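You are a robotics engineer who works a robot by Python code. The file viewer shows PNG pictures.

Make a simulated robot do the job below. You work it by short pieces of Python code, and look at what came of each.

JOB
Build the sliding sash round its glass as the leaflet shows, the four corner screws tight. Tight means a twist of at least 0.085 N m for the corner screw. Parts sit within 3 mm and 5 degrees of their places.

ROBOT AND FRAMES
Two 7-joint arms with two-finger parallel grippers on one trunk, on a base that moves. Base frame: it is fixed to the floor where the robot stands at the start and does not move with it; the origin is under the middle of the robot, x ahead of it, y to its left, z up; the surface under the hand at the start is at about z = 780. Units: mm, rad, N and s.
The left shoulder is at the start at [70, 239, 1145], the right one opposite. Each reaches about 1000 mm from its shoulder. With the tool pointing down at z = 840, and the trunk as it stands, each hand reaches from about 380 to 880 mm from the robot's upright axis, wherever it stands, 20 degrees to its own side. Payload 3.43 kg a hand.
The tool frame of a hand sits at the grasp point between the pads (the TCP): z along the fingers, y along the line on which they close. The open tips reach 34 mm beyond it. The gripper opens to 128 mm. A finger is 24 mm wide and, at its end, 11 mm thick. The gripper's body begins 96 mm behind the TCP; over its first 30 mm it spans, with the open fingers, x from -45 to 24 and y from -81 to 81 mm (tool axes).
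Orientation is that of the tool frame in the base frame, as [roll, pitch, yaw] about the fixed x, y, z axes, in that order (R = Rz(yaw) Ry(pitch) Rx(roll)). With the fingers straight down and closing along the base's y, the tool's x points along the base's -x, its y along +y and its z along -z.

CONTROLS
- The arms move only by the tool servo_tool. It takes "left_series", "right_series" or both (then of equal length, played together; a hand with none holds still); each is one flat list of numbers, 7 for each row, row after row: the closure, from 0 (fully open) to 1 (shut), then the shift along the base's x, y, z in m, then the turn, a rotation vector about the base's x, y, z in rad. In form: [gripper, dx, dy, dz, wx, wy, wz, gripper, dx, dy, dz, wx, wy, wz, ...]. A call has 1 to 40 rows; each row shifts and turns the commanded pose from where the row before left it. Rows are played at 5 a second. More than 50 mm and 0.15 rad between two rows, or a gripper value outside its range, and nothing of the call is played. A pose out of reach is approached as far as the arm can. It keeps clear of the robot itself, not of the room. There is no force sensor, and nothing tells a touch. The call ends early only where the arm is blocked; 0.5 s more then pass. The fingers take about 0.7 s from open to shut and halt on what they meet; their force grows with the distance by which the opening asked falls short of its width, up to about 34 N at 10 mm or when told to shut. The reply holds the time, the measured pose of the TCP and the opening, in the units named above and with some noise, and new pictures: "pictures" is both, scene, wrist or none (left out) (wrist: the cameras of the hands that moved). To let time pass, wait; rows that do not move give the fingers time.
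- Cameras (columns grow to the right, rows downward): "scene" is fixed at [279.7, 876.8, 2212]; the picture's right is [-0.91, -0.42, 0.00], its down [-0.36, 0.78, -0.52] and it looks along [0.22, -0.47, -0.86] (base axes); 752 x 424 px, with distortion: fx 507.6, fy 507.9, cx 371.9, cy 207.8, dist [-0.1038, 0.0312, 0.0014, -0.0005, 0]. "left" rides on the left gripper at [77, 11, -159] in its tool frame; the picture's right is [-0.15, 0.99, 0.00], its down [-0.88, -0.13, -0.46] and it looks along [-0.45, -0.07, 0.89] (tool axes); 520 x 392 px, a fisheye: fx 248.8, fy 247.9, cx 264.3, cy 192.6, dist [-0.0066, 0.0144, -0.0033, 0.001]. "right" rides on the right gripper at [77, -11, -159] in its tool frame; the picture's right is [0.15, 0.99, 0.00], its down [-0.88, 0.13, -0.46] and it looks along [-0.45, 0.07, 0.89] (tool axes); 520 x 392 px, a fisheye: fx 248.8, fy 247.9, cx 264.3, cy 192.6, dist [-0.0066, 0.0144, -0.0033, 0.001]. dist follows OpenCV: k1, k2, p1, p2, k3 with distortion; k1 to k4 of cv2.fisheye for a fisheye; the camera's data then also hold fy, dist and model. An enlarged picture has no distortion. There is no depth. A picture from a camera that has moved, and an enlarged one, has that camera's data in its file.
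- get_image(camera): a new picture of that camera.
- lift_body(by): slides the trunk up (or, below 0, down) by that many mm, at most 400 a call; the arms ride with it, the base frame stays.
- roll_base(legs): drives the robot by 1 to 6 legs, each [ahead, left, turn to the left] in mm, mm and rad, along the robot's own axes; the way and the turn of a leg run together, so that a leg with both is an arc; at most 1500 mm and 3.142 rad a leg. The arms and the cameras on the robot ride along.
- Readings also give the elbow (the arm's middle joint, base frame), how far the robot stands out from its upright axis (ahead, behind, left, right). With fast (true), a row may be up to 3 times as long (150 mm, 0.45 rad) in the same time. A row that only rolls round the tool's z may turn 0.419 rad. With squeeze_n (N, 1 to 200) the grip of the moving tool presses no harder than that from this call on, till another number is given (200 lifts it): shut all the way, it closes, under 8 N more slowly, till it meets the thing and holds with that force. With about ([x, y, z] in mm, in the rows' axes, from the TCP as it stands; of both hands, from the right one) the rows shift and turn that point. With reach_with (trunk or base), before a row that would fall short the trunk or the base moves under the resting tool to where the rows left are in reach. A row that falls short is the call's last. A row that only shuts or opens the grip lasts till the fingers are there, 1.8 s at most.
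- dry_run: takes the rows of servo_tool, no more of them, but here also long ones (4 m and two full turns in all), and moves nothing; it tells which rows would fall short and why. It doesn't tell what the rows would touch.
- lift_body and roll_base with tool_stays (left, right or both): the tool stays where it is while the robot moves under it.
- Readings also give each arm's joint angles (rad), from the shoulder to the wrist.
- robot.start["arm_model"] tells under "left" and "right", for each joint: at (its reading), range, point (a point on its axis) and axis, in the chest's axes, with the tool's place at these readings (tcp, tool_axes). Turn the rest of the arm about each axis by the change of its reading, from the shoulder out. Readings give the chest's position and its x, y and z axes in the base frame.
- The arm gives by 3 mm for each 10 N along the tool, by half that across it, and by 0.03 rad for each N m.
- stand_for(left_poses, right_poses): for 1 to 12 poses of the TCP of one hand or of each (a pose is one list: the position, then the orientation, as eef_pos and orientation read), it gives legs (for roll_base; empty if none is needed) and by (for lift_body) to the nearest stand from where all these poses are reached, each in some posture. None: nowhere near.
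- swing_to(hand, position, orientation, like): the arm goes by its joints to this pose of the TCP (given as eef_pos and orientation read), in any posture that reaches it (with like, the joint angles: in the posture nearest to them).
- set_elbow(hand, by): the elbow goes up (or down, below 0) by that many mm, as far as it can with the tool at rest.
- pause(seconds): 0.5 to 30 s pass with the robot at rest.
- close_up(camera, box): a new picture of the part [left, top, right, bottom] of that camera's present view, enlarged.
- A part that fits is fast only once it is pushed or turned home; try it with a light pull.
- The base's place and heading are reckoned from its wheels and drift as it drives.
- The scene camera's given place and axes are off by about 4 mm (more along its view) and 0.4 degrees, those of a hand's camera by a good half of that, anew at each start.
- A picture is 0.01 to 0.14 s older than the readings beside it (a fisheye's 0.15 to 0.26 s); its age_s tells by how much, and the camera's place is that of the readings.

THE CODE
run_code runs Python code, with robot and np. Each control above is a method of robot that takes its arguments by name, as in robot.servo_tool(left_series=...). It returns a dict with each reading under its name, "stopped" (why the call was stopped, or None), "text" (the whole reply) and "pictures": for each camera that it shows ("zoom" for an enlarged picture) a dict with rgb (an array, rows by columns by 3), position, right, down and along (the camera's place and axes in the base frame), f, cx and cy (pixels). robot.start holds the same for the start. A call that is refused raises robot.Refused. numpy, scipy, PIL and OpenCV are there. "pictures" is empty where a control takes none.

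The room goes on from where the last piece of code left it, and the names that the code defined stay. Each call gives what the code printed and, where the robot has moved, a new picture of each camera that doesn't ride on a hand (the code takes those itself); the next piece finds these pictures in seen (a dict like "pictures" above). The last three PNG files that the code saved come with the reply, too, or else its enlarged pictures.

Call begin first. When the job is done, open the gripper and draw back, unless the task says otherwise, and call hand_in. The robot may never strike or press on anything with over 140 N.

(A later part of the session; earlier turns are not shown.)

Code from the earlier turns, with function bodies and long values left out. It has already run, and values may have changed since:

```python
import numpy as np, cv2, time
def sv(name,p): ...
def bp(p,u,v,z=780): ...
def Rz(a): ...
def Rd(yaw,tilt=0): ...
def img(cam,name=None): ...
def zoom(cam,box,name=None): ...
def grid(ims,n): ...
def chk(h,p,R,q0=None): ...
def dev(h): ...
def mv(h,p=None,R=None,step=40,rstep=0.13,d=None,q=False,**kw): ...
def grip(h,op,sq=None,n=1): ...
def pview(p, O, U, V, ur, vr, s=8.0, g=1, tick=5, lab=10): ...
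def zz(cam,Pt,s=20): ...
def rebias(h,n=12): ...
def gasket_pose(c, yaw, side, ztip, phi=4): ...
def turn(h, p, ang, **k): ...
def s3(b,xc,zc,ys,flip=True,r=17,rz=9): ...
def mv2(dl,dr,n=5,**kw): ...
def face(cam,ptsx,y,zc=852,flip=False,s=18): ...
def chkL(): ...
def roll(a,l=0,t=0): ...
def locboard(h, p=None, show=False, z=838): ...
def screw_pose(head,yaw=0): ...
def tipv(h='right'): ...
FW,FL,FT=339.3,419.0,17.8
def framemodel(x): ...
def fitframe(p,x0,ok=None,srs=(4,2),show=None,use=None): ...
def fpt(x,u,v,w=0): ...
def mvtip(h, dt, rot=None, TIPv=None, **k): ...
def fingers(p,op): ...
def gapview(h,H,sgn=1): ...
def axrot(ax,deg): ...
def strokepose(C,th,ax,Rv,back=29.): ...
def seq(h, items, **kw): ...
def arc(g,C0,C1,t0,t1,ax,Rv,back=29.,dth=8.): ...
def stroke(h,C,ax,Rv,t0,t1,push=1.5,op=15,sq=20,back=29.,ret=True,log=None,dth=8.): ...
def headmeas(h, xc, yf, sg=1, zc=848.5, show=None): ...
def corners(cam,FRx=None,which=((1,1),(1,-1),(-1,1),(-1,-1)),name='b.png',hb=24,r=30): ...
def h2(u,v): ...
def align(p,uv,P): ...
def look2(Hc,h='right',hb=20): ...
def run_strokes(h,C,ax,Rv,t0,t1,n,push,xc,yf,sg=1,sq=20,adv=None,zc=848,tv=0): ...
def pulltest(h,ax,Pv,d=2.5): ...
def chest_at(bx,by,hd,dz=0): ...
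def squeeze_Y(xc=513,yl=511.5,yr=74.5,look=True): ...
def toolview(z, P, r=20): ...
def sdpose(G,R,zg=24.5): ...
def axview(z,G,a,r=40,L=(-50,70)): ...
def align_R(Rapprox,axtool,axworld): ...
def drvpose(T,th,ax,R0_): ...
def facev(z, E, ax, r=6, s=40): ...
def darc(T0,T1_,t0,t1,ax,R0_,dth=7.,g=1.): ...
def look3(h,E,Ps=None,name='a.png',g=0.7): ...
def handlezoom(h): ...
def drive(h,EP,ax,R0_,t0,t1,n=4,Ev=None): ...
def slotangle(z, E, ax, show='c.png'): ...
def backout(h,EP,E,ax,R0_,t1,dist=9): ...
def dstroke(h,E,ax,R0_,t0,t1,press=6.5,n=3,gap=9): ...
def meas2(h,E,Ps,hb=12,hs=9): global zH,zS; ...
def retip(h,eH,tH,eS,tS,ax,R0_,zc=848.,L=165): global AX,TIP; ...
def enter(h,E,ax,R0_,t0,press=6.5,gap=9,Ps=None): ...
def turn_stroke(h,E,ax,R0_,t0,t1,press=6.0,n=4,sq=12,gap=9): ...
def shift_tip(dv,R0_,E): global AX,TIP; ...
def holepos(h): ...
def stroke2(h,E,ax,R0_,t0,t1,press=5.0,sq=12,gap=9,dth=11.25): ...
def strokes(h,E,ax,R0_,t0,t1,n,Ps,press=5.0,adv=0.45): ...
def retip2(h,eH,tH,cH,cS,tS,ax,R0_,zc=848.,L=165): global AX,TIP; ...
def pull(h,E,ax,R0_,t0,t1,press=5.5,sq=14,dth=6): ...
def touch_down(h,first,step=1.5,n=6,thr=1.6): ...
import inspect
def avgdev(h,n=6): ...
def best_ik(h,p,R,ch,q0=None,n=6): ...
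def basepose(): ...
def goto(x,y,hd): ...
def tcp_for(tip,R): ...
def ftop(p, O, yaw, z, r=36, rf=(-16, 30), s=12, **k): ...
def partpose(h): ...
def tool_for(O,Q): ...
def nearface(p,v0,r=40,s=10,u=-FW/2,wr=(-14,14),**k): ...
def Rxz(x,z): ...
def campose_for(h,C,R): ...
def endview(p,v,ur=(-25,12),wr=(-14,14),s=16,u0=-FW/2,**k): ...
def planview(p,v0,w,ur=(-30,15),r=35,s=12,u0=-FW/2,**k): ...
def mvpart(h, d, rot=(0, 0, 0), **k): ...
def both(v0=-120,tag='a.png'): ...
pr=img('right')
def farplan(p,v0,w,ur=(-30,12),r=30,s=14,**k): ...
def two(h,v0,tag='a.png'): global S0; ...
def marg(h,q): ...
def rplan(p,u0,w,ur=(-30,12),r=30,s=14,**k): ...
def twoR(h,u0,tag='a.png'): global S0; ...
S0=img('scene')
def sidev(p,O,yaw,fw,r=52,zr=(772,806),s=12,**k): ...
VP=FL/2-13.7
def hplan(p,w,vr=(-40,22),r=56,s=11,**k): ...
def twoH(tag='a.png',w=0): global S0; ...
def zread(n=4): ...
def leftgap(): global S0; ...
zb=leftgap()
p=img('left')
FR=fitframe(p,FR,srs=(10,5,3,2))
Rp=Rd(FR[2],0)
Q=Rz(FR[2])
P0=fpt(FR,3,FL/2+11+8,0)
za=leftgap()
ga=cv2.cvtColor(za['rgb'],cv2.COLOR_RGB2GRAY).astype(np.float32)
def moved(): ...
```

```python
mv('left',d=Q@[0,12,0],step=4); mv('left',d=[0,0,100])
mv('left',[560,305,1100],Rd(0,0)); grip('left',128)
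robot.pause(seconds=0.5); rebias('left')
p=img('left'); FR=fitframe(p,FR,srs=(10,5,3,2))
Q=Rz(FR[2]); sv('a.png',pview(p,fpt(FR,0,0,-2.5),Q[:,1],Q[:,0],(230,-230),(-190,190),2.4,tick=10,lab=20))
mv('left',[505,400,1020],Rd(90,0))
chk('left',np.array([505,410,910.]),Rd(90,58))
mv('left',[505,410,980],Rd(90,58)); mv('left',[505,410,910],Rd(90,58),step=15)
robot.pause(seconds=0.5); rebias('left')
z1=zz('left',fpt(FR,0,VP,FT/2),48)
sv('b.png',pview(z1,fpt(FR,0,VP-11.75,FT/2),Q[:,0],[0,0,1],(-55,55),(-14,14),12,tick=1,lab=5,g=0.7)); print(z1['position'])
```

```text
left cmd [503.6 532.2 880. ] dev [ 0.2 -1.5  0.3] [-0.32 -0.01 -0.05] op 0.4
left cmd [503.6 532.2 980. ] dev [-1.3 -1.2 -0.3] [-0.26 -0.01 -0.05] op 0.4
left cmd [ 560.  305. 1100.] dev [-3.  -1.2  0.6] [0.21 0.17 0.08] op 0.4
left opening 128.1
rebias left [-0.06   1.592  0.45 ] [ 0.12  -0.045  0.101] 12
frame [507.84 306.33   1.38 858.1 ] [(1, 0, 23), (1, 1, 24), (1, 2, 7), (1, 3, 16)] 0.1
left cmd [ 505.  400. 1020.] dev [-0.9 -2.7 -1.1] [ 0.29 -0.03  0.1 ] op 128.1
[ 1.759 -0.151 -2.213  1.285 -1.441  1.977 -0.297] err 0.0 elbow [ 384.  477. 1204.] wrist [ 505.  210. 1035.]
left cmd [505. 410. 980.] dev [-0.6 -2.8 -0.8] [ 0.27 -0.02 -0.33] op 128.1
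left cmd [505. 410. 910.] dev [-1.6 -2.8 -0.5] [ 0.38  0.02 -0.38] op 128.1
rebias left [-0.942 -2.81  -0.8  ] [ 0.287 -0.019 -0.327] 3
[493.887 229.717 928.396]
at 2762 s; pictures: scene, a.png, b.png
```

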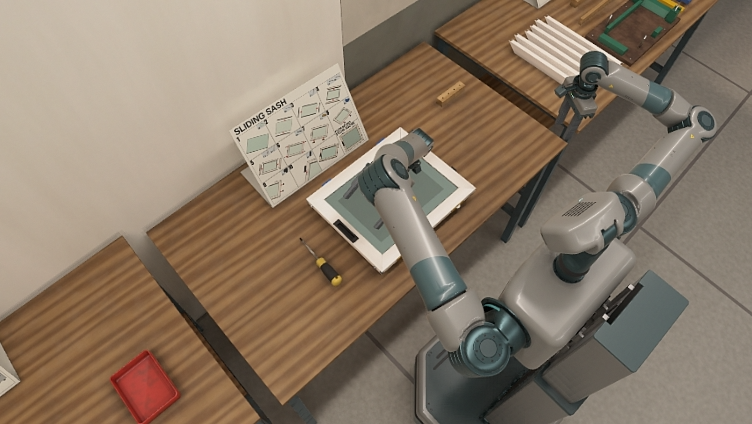

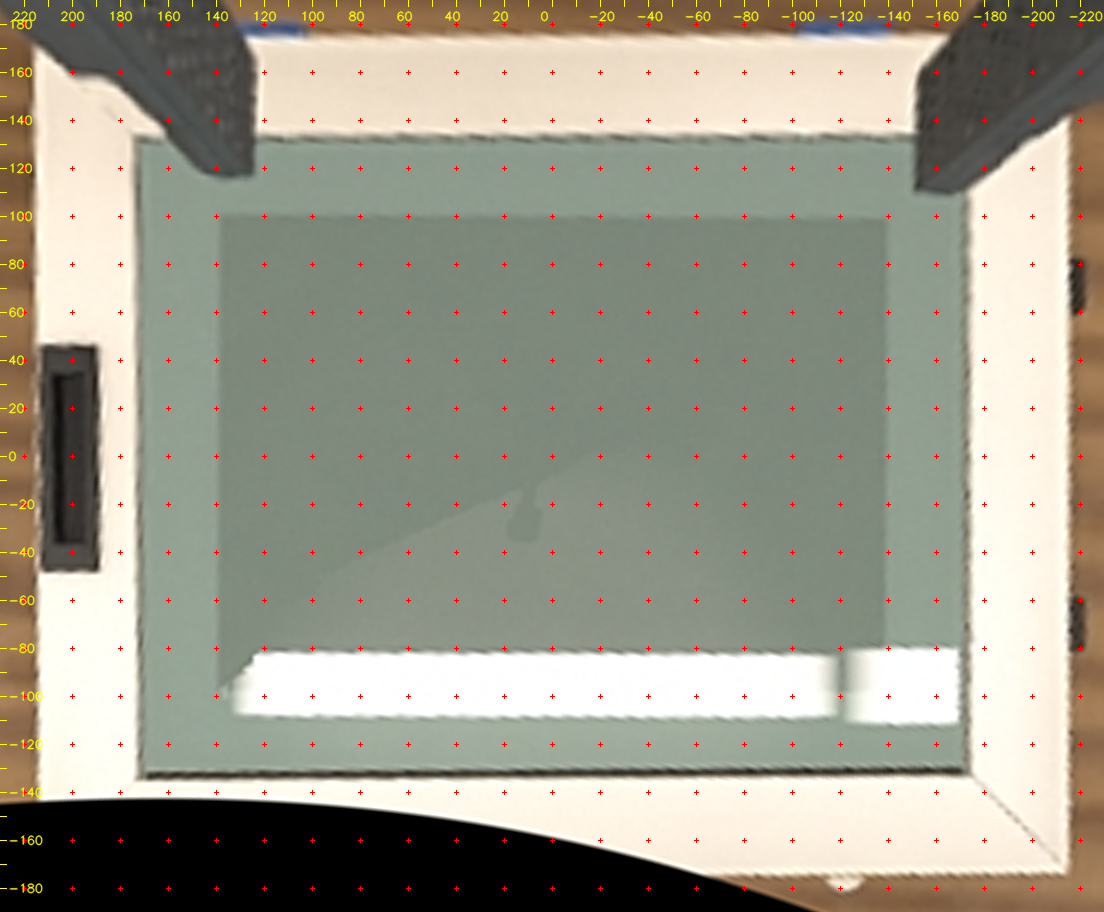

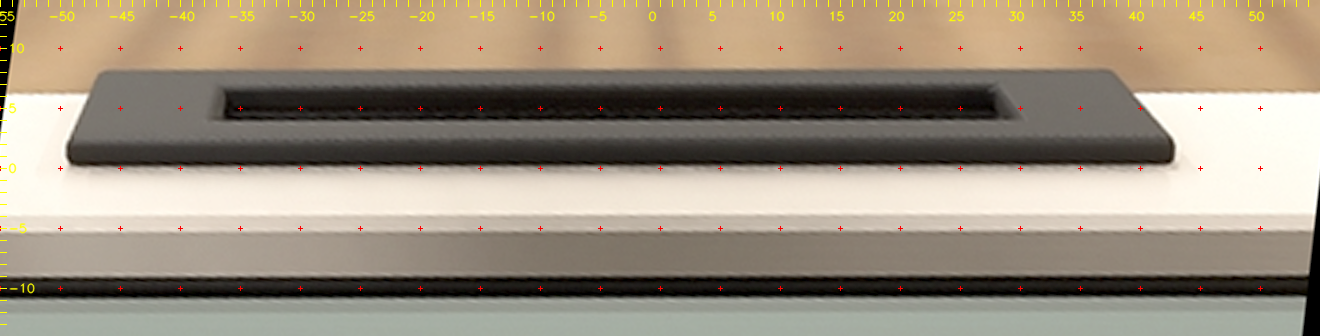

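```python
mv('left',[505,410,1000],Rd(90,30),step=20); mv('left',[505,300,1010],Rd(90,0))
mv('left',[505,60,960],Rd(90,0)); robot.pause(seconds=0.5); rebias('left')
p=img('left'); pr=rplan(p,0,0,ur=(-35,50),r=190,s=4,tick=10,lab=20)
mv('left',[505,300,1030],Rd(90,0)); mv('left',[300,850,1060],Rd(70,0))
grip('right',128,sq=200); grip('left',128,sq=200)
mv('right',[220,-230,1060])
robot.pause(seconds=1)
S0=img('scene')
sv('a.png',grid([zoom('scene',[295,120,485,280]),pr],1))
sv('b.png',grid([zoom('scene',[360,235,424,278]),zoom('scene',[430,175,490,222]),zoom('scene',[296,172,356,215]),zoom('scene',[366,120,436,160])],2))
```

```text
left cmd [ 505.  410. 1000.] dev [0.6 1.4 0.9] [-0.09  0.18  0.26] op 128.1
left cmd [ 505.  300. 1010.] dev [0.8 1.1 0.7] [-0.06 -0.03  0.22] op 128.1
!! ['left hand out of reach, approached as far as the arm can: row 7 (row 7: joint 2 at its end (1 is at the shoulder); short by 7.0 mm and 0.0 rad)']
Traceback (most recent call last):
  File "code345", line 2, in <module>
    mv('left',[505,60,960],Rd(90,0)); robot.pause(seconds=0.5); rebias('left')
    ~~^^^^^^^^^^^^^^^^^^^^^^^^^^^^^^
RuntimeError: move cut short: None['left hand out of reach, approached as far as the arm can: row 7 (row 7: joint 2 at its end (1 is at the shoulder); short by 7.0 mm and 0.0 rad)']
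at 2768 s; pictures: scene
```

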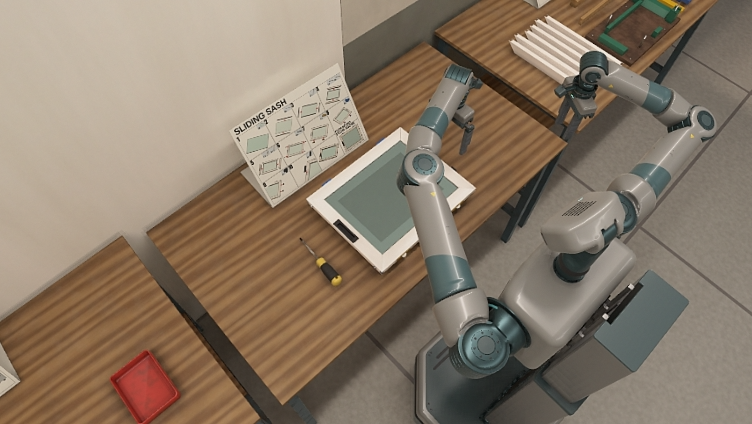

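```python
robot.pause(seconds=0.5)
p=img('left'); pr=rplan(p,0,0,ur=(-35,50),r=190,s=4,tick=10,lab=20)
mv('left',[505,300,1030],Rd(90,0)); mv('left',[300,850,1060],Rd(70,0))
grip('right',128,sq=200); grip('left',128,sq=200)
mv('right',[250,-250,1060])
robot.pause(seconds=1)
S0=img('scene')
sv('a.png',grid([zoom('scene',[295,120,485,280]),pr],1))
sv('b.png',grid([zoom('scene',[360,235,424,278]),zoom('scene',[430,175,490,222]),zoom('scene',[296,172,356,215]),zoom('scene',[366,120,436,160])],2))
```

```text
left cmd [ 505.  300. 1030.] dev [-0.6 -0.1 -0.5] [-0.17  0.03  0.1 ] op 128.1
left cmd [ 300.  850. 1060.] dev [ 0.6 -1.1  0.2] [ 0.03  0.09 -0.01] op 128.1
right opening 127.9
left opening 128.1
right cmd [ 250. -250. 1060.] dev [ 0.8 -0.6  1. ] [ 0.16  0.05 -0.  ] op 127.9
at 2779 s; pictures: scene, a.png, b.png
```

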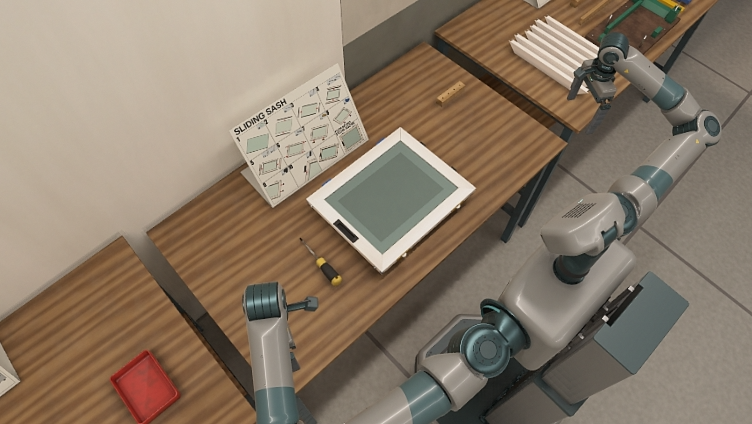

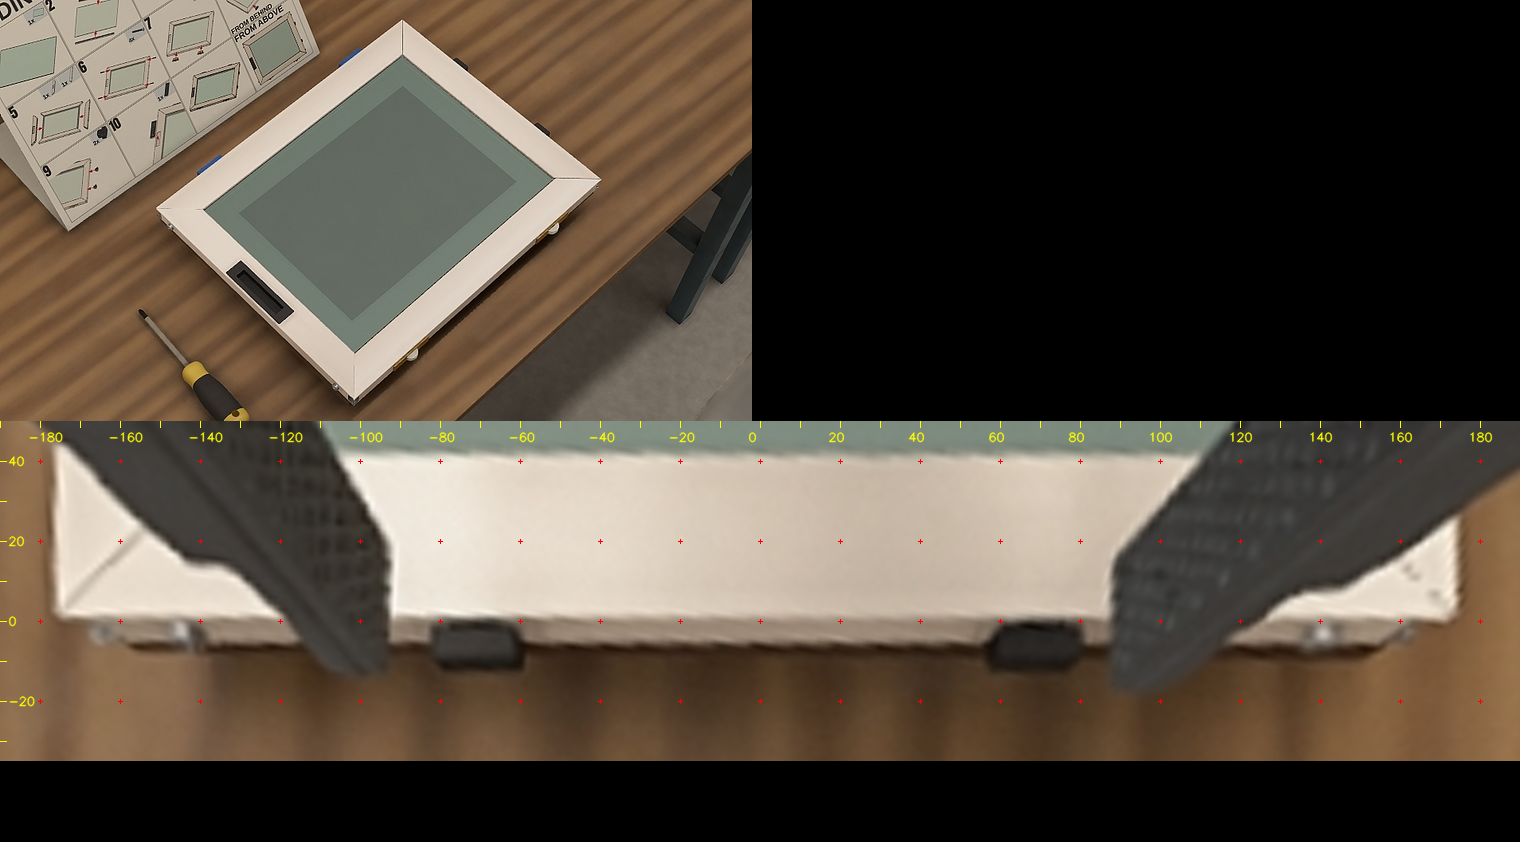

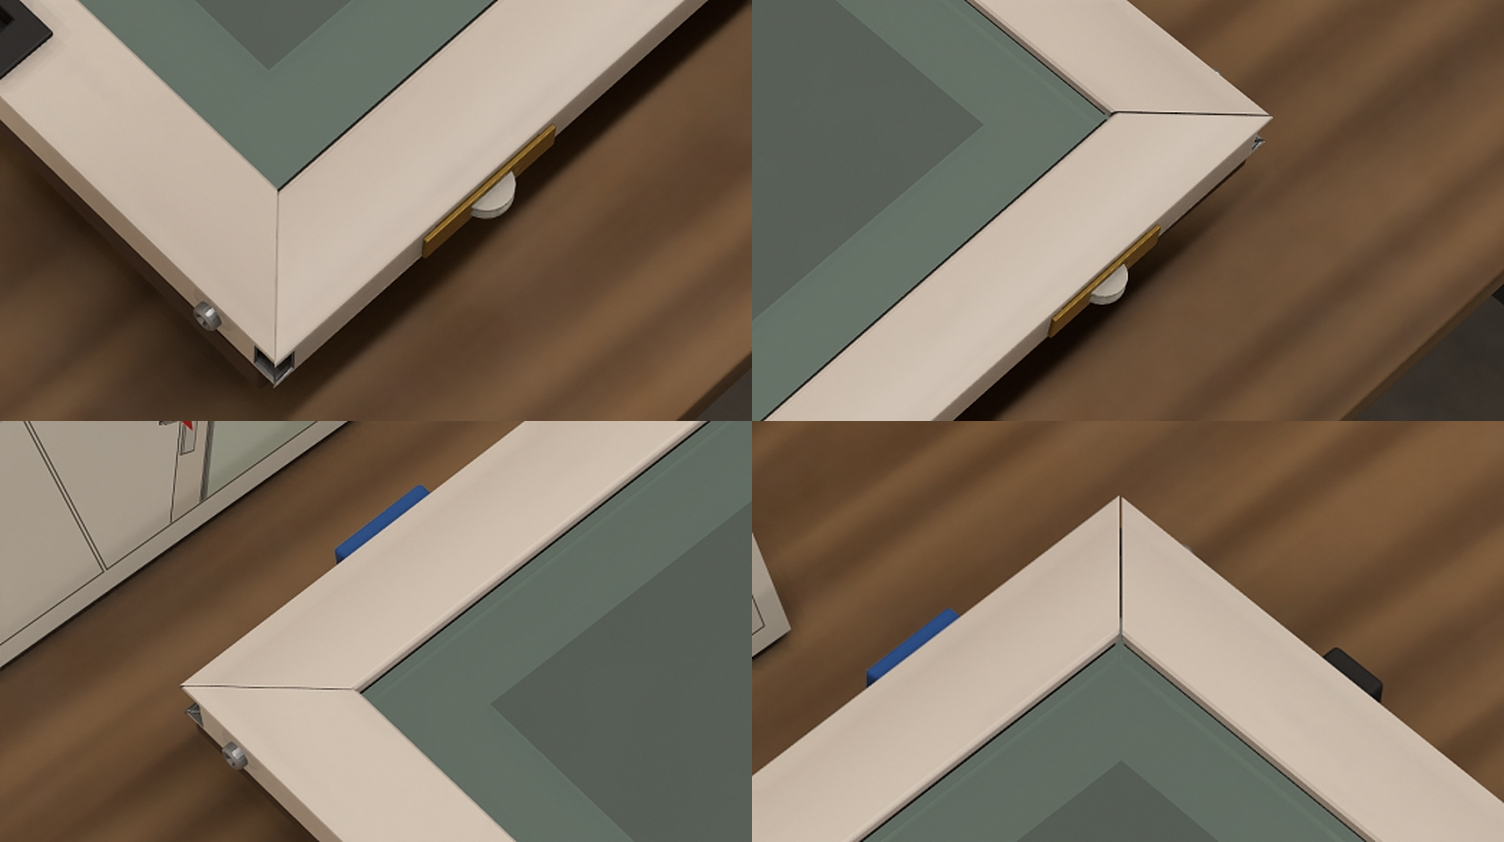

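```python
a=robot.start['pictures']['scene']['rgb']; b=img('scene')['rgb']
sv('a.png',grid([cv2.resize(a,None,fx=1.6,fy=1.6,interpolation=cv2.INTER_CUBIC),cv2.resize(b,None,fx=1.6,fy=1.6,interpolation=cv2.INTER_CUBIC)],1))
```

```text
at 2779 s; pictures: a.png
```

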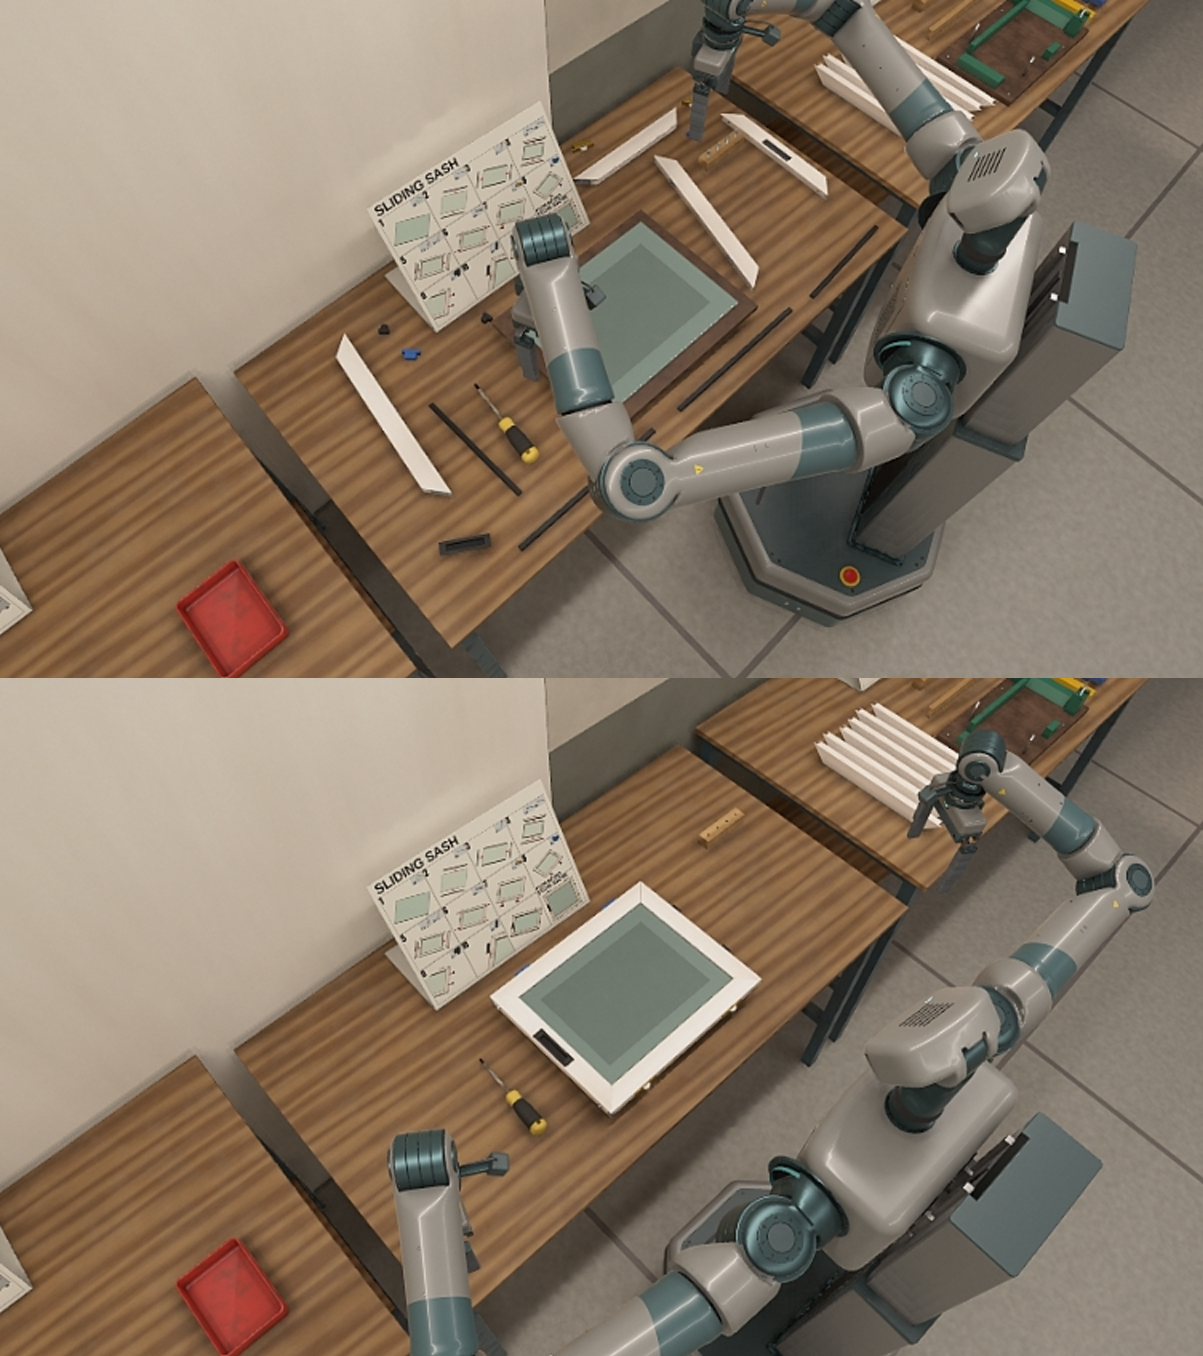

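Request:
hand_in()

```text
Handed in.
```

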